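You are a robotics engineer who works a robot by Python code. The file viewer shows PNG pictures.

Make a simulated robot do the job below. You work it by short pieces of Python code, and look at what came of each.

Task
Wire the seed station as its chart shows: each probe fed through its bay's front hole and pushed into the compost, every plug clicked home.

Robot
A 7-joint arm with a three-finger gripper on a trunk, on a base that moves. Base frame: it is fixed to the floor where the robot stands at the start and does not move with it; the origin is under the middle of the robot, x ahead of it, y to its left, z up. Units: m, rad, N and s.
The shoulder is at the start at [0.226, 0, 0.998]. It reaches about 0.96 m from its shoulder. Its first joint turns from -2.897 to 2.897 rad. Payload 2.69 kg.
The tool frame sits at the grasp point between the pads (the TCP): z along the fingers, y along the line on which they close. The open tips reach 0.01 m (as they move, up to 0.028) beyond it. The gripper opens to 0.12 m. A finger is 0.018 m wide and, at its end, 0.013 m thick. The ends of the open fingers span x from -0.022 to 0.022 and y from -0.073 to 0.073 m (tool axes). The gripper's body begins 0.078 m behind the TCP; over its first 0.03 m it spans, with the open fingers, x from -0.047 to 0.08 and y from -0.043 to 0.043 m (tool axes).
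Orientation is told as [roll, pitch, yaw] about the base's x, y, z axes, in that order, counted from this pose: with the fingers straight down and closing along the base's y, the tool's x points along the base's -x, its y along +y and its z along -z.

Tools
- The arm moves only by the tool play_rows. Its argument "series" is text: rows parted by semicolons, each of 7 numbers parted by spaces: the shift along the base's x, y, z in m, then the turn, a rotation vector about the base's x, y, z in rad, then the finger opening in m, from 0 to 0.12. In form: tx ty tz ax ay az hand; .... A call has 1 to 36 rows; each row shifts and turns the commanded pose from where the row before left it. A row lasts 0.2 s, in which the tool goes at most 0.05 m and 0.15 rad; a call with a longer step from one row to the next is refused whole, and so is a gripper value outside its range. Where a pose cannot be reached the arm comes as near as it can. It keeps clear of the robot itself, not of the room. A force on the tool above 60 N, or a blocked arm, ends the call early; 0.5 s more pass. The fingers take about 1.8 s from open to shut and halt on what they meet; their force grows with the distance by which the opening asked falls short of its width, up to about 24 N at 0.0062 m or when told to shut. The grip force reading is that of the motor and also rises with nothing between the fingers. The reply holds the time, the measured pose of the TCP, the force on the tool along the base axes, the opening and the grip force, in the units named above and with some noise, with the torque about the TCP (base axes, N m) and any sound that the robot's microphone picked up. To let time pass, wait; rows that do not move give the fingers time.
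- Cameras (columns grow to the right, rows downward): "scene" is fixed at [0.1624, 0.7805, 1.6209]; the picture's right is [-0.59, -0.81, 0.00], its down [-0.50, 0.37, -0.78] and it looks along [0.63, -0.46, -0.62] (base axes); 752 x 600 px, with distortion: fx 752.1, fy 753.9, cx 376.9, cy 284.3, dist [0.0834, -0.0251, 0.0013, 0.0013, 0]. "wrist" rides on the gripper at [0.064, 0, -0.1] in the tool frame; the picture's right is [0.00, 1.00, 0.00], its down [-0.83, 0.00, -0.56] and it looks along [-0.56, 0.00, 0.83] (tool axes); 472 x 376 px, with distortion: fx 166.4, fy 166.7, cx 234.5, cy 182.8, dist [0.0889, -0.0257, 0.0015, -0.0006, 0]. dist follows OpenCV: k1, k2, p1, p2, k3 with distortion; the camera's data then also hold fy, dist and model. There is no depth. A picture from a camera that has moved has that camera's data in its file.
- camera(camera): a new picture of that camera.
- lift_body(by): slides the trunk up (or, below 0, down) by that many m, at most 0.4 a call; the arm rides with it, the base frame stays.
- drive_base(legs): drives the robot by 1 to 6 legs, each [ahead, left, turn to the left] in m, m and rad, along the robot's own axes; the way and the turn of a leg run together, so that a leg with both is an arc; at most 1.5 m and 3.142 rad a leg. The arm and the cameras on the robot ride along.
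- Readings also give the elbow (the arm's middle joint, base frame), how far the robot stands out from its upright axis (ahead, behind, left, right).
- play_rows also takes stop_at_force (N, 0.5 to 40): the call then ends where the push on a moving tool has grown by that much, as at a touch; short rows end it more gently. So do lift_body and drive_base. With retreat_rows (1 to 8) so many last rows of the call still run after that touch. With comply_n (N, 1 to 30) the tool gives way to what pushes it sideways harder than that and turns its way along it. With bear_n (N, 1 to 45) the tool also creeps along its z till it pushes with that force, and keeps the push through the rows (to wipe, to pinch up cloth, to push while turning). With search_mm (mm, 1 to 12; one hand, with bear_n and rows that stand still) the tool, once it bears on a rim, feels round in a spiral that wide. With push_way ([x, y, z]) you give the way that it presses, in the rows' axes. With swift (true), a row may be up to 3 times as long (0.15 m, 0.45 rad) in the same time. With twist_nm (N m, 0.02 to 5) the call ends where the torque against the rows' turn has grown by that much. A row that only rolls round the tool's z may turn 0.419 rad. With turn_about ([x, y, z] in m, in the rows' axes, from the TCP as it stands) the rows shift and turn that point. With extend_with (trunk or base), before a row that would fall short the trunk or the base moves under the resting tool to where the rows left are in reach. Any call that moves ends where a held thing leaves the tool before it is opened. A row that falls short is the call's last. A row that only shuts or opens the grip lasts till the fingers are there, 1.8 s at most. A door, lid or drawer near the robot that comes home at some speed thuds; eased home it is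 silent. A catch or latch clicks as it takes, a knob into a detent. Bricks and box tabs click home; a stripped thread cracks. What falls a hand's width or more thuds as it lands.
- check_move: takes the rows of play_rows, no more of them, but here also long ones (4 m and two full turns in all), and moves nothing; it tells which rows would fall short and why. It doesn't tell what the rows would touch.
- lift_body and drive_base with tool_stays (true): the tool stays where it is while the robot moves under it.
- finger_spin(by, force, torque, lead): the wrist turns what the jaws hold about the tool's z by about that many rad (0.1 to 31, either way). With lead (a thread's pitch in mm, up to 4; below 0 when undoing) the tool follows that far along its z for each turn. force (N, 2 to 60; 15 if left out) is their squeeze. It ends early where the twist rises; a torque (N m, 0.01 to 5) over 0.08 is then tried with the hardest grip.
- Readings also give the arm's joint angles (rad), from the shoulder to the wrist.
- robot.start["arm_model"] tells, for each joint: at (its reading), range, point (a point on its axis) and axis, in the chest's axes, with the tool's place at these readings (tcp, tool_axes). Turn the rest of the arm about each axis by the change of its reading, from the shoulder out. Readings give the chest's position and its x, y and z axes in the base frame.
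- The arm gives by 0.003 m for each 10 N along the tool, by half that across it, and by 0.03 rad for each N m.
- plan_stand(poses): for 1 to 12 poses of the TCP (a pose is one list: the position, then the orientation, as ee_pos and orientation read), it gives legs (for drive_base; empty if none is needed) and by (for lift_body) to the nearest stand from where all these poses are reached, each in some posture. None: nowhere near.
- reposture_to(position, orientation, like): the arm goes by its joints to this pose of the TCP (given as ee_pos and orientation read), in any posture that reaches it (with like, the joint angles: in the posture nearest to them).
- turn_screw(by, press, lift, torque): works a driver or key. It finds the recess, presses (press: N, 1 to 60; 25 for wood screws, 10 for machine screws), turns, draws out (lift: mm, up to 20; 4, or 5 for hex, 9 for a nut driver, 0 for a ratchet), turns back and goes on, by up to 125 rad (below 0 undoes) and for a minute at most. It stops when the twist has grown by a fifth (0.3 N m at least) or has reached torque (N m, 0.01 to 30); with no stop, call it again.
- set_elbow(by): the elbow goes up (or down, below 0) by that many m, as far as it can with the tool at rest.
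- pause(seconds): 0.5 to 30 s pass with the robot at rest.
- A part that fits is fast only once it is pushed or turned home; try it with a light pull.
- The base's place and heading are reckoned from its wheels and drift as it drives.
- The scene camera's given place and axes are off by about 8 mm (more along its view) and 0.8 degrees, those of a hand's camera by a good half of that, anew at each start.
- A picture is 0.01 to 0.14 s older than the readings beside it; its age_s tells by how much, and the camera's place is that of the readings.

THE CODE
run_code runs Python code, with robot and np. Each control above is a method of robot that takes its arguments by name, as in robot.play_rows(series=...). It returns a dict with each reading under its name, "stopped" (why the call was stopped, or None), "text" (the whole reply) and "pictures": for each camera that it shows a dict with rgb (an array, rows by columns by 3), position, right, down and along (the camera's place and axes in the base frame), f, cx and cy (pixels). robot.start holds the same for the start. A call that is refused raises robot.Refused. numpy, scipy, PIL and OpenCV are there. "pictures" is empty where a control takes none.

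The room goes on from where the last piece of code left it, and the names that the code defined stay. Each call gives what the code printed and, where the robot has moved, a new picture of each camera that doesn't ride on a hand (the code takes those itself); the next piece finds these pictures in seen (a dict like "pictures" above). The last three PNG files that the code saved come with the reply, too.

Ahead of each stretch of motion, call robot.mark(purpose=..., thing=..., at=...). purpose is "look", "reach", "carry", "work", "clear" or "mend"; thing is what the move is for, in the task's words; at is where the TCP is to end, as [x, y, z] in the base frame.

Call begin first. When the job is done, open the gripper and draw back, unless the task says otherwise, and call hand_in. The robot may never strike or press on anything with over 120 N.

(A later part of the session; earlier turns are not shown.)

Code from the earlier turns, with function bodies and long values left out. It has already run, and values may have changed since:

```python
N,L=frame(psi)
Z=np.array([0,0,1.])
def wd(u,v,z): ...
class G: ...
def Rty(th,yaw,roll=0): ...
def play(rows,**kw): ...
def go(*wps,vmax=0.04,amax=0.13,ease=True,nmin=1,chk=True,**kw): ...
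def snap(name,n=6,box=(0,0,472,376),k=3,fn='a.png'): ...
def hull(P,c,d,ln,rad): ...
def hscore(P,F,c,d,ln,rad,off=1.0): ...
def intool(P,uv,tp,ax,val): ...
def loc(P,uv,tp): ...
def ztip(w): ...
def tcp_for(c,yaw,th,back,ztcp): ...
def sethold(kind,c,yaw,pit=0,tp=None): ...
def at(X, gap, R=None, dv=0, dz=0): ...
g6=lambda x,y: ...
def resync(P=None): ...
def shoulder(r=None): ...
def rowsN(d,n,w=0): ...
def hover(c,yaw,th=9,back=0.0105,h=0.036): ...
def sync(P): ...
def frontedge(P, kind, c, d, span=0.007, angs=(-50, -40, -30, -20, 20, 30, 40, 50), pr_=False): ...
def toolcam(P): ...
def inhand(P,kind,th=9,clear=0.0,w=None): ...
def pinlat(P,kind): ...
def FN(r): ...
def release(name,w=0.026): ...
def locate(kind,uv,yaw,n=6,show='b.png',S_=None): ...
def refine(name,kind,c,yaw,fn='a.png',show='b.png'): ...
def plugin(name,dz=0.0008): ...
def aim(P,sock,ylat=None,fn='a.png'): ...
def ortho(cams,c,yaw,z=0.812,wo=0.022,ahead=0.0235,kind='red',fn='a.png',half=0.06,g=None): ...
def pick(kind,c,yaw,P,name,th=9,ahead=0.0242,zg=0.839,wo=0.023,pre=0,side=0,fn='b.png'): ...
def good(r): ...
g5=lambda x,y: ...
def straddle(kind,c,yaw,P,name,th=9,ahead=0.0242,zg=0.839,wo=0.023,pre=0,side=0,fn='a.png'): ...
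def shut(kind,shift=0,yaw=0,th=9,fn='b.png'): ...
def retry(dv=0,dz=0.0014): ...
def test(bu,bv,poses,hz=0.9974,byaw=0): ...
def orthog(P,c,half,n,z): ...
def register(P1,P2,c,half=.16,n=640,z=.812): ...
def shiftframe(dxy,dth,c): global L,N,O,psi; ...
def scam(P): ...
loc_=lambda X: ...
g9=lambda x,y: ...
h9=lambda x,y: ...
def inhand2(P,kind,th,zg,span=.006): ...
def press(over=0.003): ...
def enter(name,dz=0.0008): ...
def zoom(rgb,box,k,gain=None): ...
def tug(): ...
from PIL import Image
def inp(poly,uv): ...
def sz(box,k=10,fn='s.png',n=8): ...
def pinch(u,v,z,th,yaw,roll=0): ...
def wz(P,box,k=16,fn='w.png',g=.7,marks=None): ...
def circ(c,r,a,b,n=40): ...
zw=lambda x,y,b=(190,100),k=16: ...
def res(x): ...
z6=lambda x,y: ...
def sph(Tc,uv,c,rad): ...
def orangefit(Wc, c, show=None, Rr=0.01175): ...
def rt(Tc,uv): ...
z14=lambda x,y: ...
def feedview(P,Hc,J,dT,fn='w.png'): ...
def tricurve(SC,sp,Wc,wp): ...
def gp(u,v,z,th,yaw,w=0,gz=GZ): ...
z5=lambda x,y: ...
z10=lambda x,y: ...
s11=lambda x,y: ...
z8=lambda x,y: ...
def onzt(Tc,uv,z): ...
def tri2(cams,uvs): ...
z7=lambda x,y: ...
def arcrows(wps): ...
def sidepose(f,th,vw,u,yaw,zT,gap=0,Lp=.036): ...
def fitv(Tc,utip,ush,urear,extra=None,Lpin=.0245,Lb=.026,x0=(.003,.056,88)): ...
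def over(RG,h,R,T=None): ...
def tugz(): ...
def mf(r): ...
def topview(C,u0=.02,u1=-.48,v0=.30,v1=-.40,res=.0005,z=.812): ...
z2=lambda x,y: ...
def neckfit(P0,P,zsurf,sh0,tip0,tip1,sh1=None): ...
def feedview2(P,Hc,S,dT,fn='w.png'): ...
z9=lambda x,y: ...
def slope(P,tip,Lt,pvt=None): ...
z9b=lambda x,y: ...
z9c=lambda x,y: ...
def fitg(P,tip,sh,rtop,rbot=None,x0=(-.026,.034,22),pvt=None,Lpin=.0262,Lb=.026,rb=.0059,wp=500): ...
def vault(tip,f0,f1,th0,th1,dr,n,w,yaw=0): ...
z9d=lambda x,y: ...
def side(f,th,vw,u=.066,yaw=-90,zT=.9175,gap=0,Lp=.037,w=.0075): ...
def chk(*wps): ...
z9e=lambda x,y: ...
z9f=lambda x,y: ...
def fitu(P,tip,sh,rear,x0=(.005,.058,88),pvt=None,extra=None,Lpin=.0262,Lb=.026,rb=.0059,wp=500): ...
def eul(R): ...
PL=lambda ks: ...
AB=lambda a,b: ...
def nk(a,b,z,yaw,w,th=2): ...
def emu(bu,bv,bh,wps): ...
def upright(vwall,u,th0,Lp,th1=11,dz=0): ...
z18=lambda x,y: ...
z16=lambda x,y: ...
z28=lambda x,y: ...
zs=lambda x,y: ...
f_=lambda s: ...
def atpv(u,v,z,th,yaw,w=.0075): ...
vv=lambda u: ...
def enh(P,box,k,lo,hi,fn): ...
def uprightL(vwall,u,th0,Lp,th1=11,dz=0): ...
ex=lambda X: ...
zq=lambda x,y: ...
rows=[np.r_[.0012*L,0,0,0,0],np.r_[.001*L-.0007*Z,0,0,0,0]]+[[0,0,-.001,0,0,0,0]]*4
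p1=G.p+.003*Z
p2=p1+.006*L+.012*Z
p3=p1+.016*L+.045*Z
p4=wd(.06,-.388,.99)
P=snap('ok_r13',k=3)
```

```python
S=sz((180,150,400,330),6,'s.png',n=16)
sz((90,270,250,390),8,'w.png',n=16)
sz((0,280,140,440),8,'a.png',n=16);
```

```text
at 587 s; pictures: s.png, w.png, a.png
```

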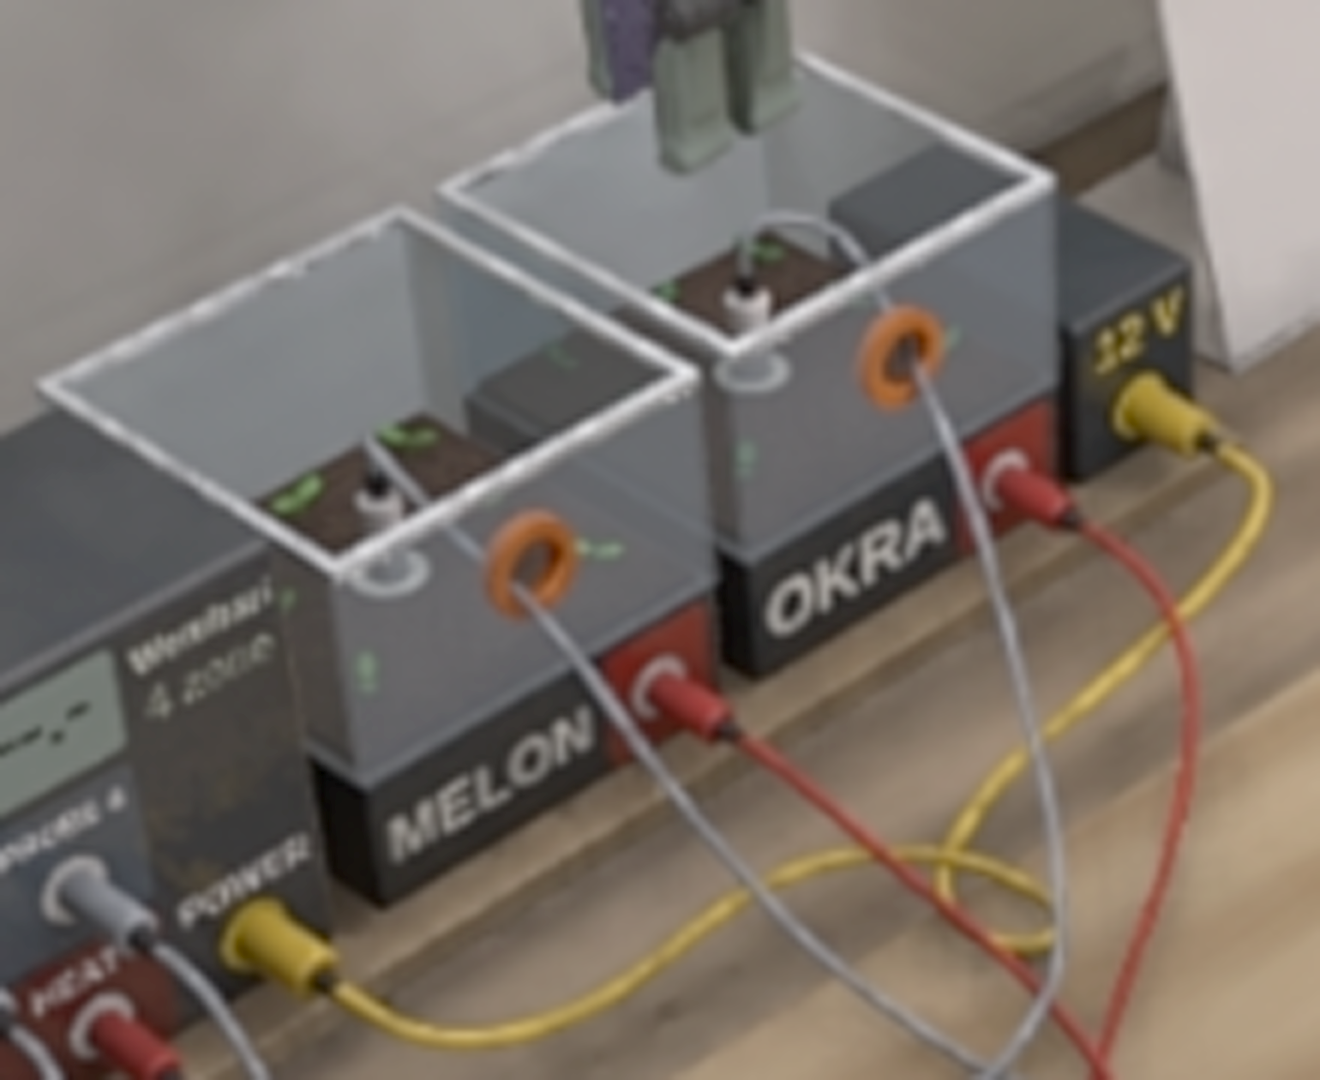

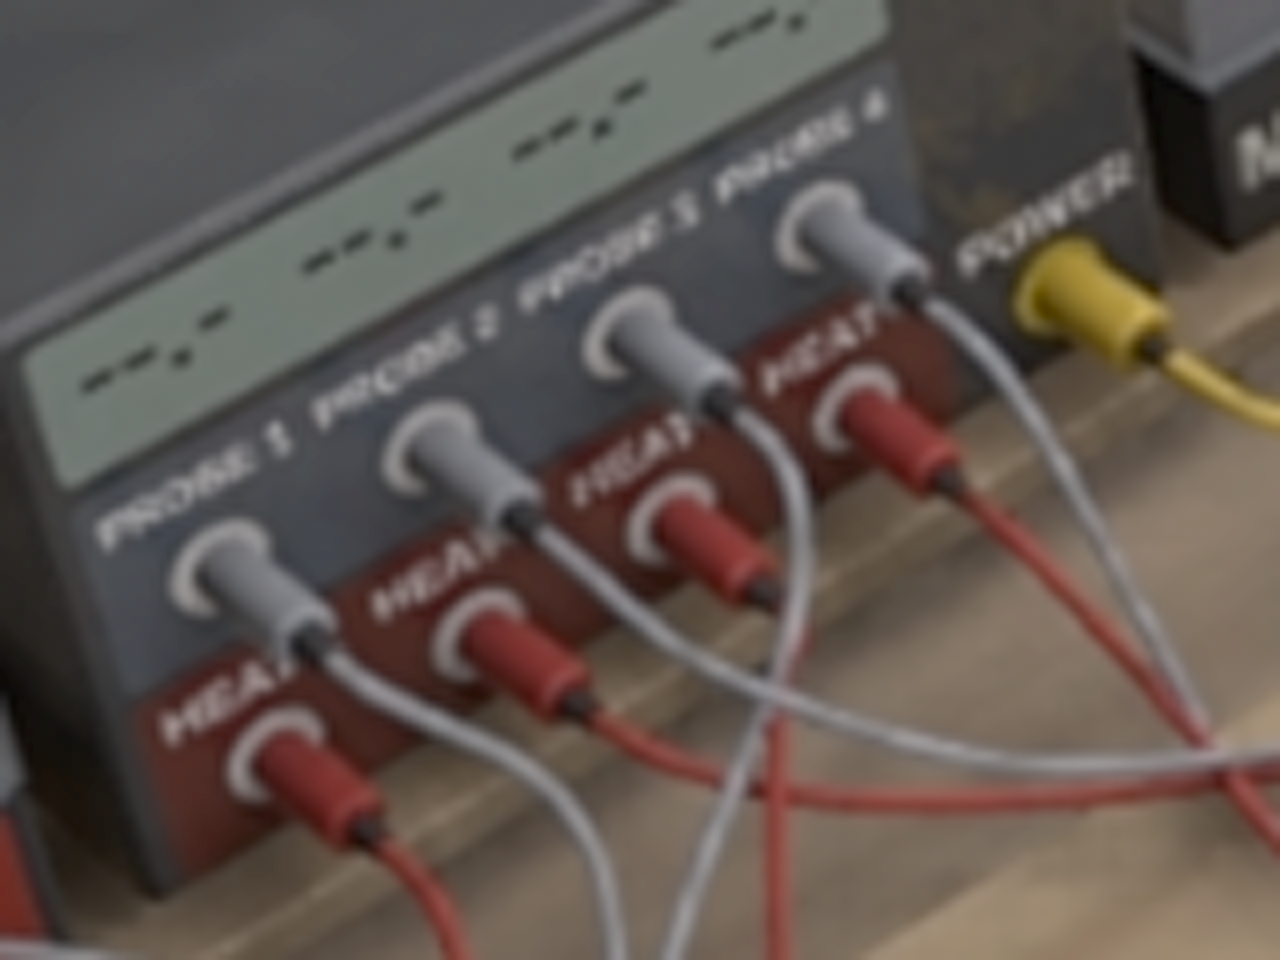

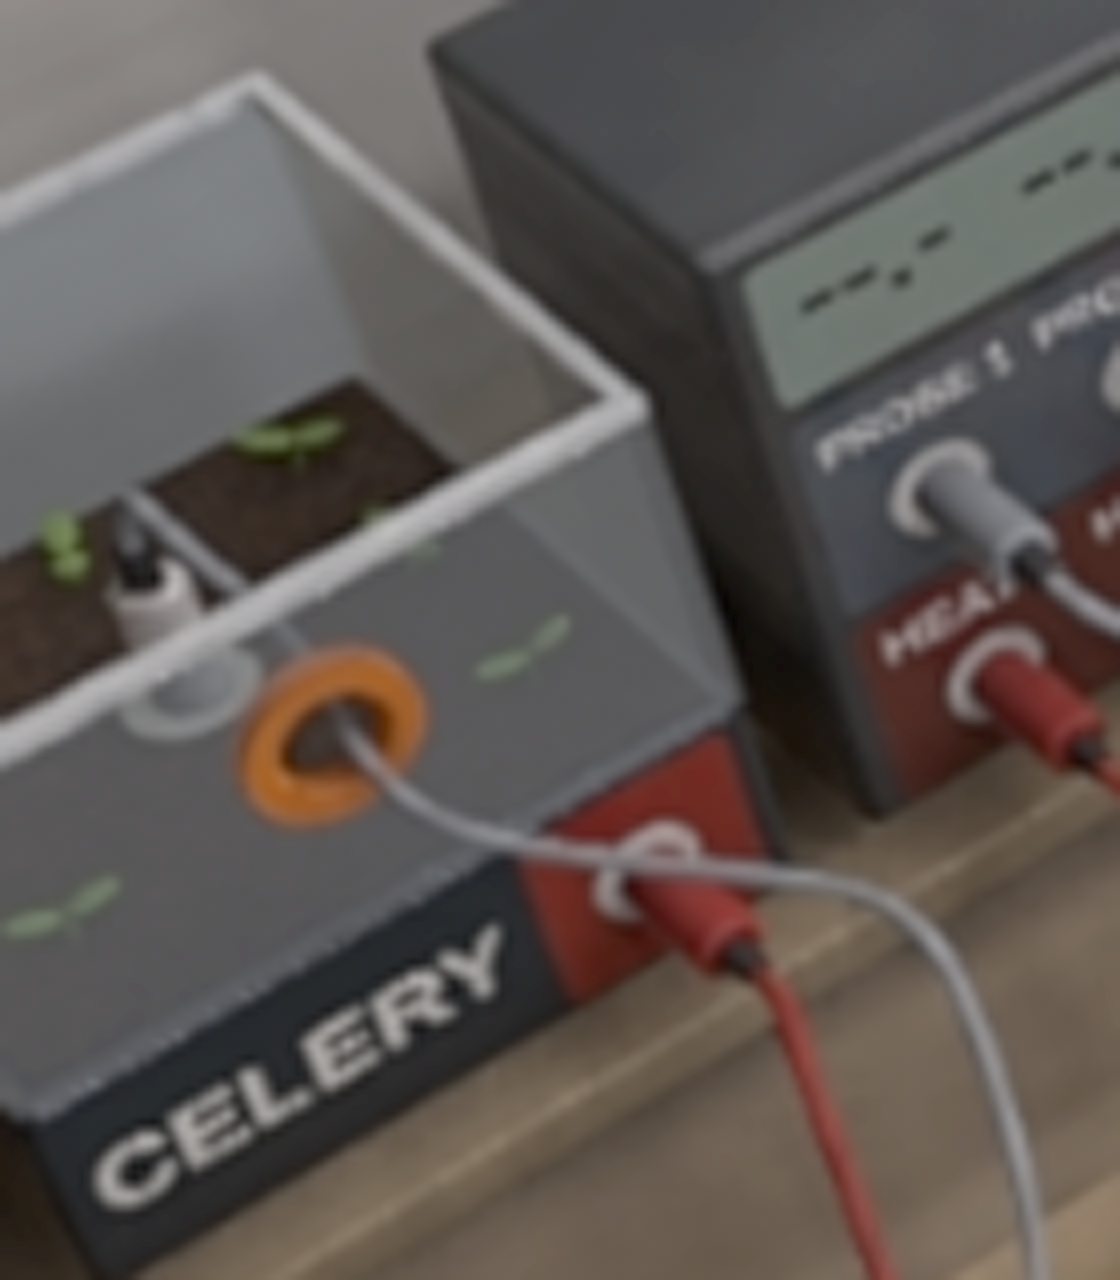

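```python
A=(wd(-.03,-.31,1.035),Rty(14,72),.07);B=(wd(-.17,-.03,1.07),Rty(48,40),.12)
c=chk(A,B);print(c)
if c.startswith('every'):
    robot.mark(purpose='clear',thing='seed station',at=B[0].tolist())
    r=go(A,B,vmax=.04)
    P=snap('final',n=16,k=3)
```

```text
every row is in reach
t 590.2 st [-0.171  -0.032   1.0691] err [-0.6 -2.2 -0.9] rerr [-0.3  0.   0.2] F [-0.4  0.3 -0.4] w 0.1199 0.1 elb [-0.3  -0.49  1.13] q [ 0.66  1.89 -1.04  2.17  1.46 -1.3   0.98] stop: None
   >> joints allow a turn about the tool's z of: [2.269, -3.84]
at 590 s; pictures: scene, a.png
```

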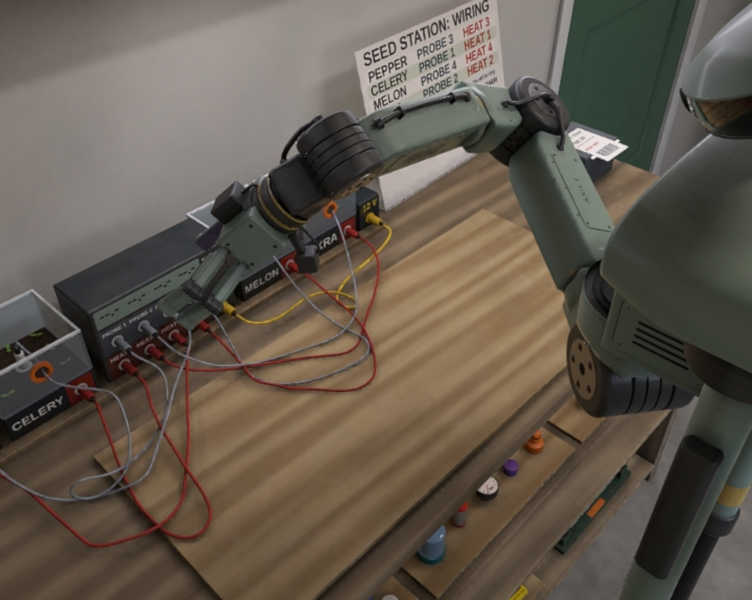

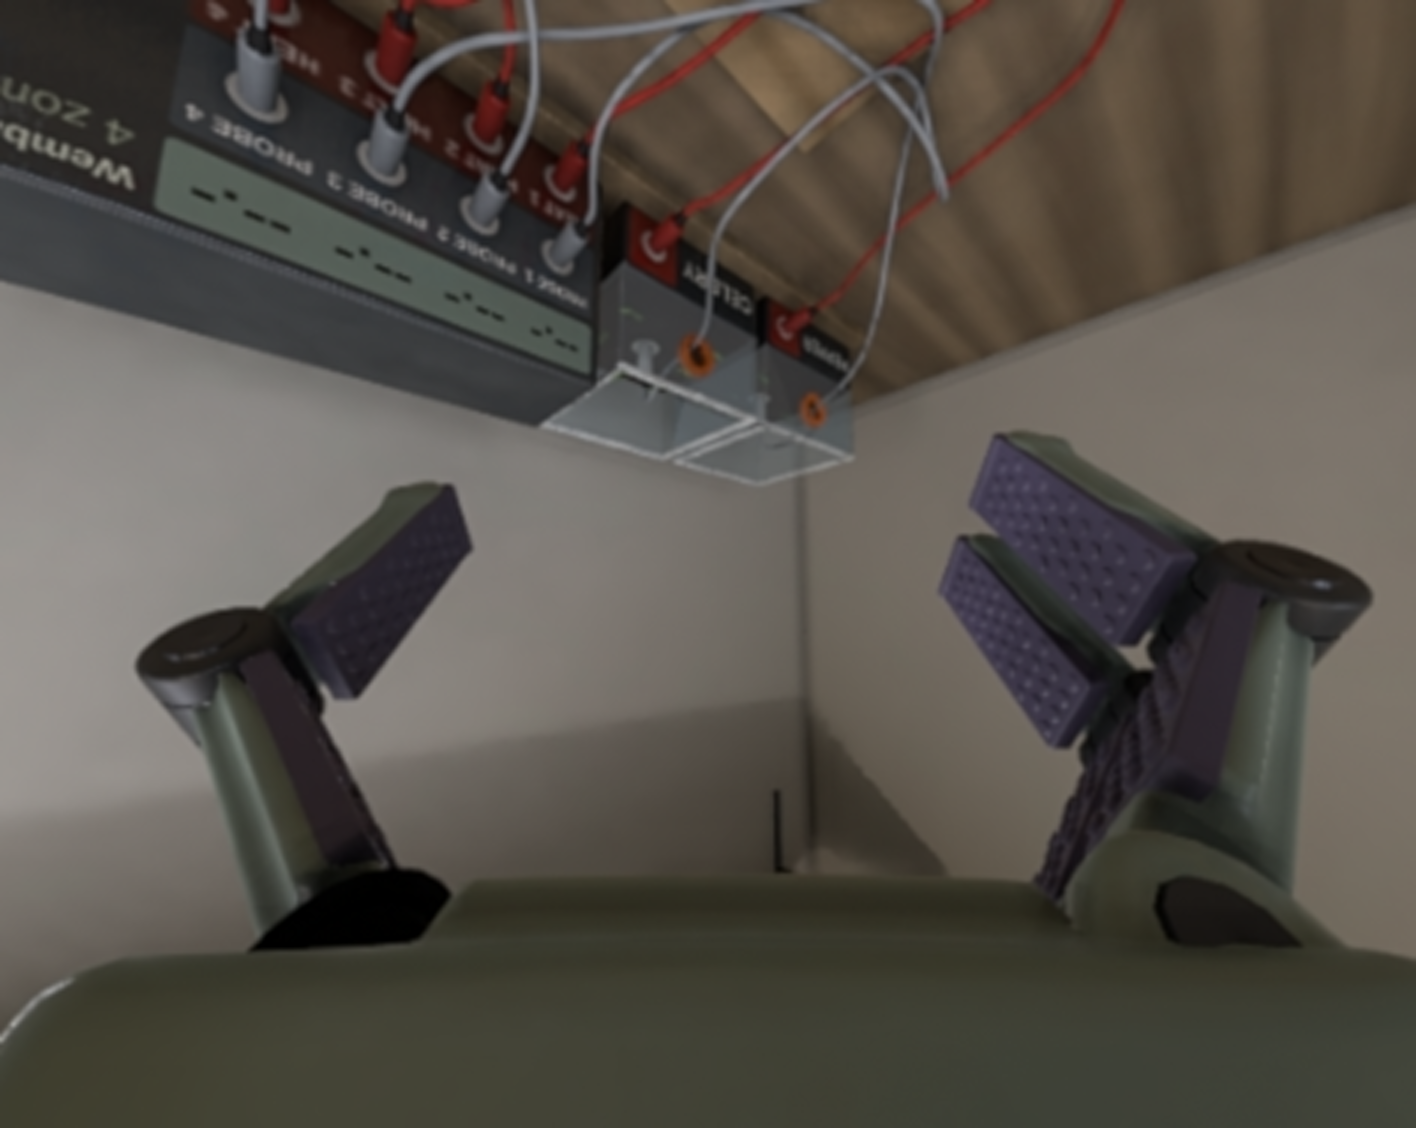

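```python
im=wz(P,(195,55,305,170),10,fn=None,g=.6);Image.fromarray(im[::-1,::-1].copy()).save('w.png')
im=wz(P,(130,0,390,170),5,fn=None,g=.6);Image.fromarray(im[::-1,::-1].copy()).save('a.png')
sz((0,190,400,560),3,'s.png',n=12);
```

```text
at 590 s; pictures: w.png, a.png, s.png
```

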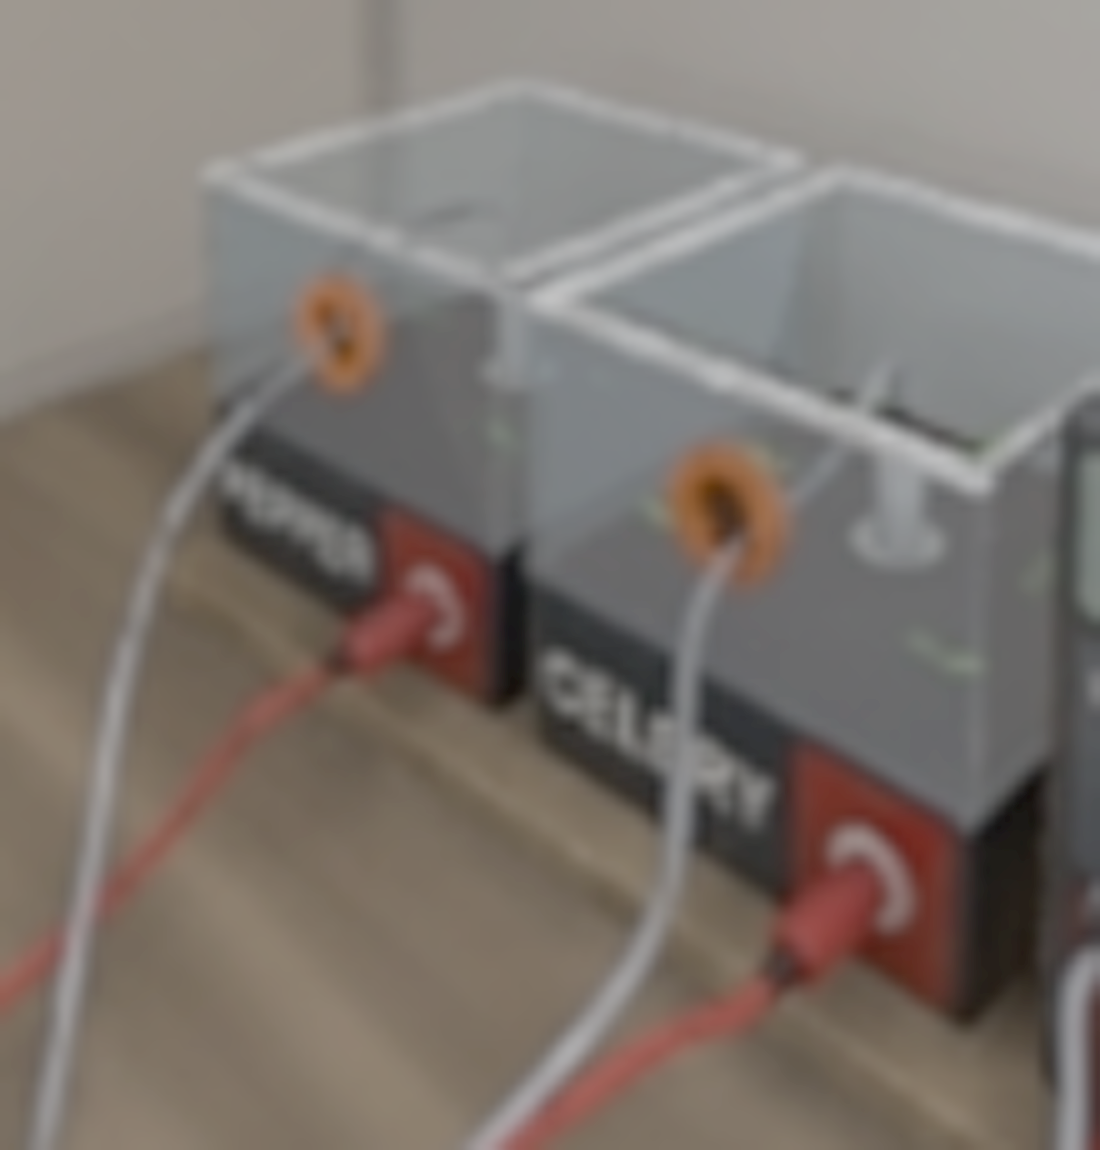

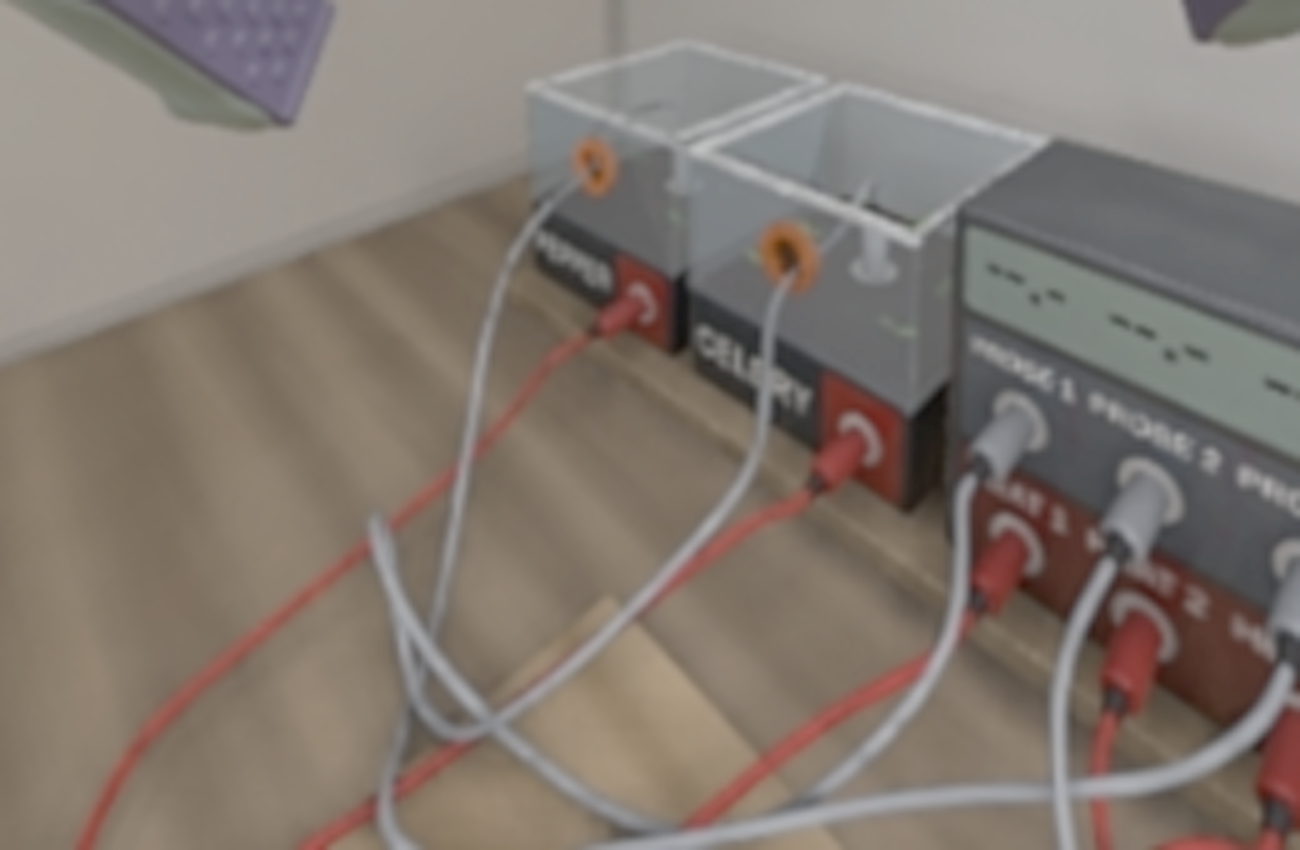

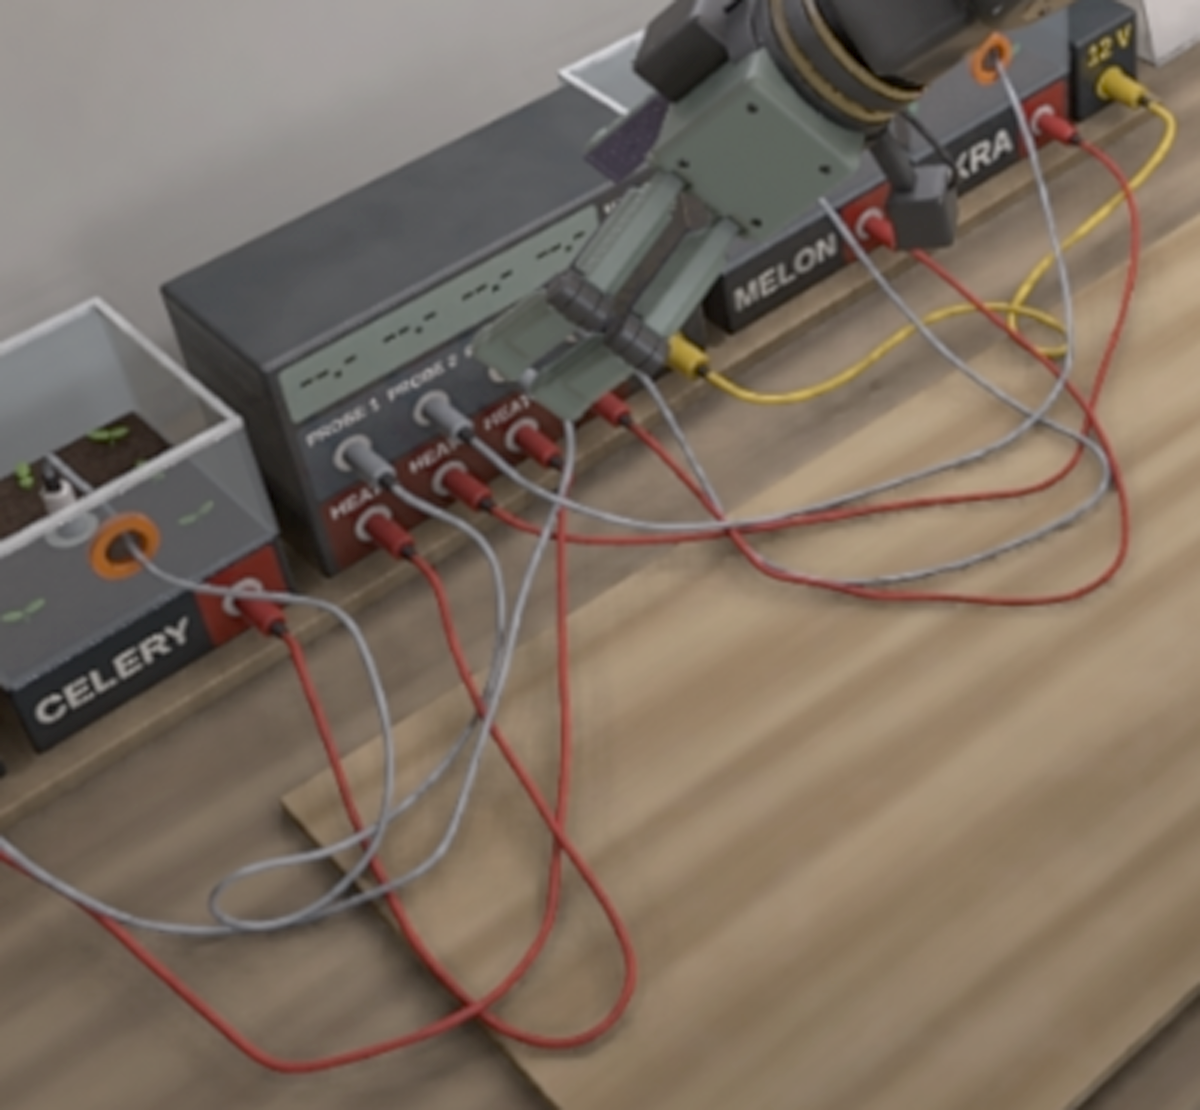

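Request:
hand_in()

```text
Handed in.
```

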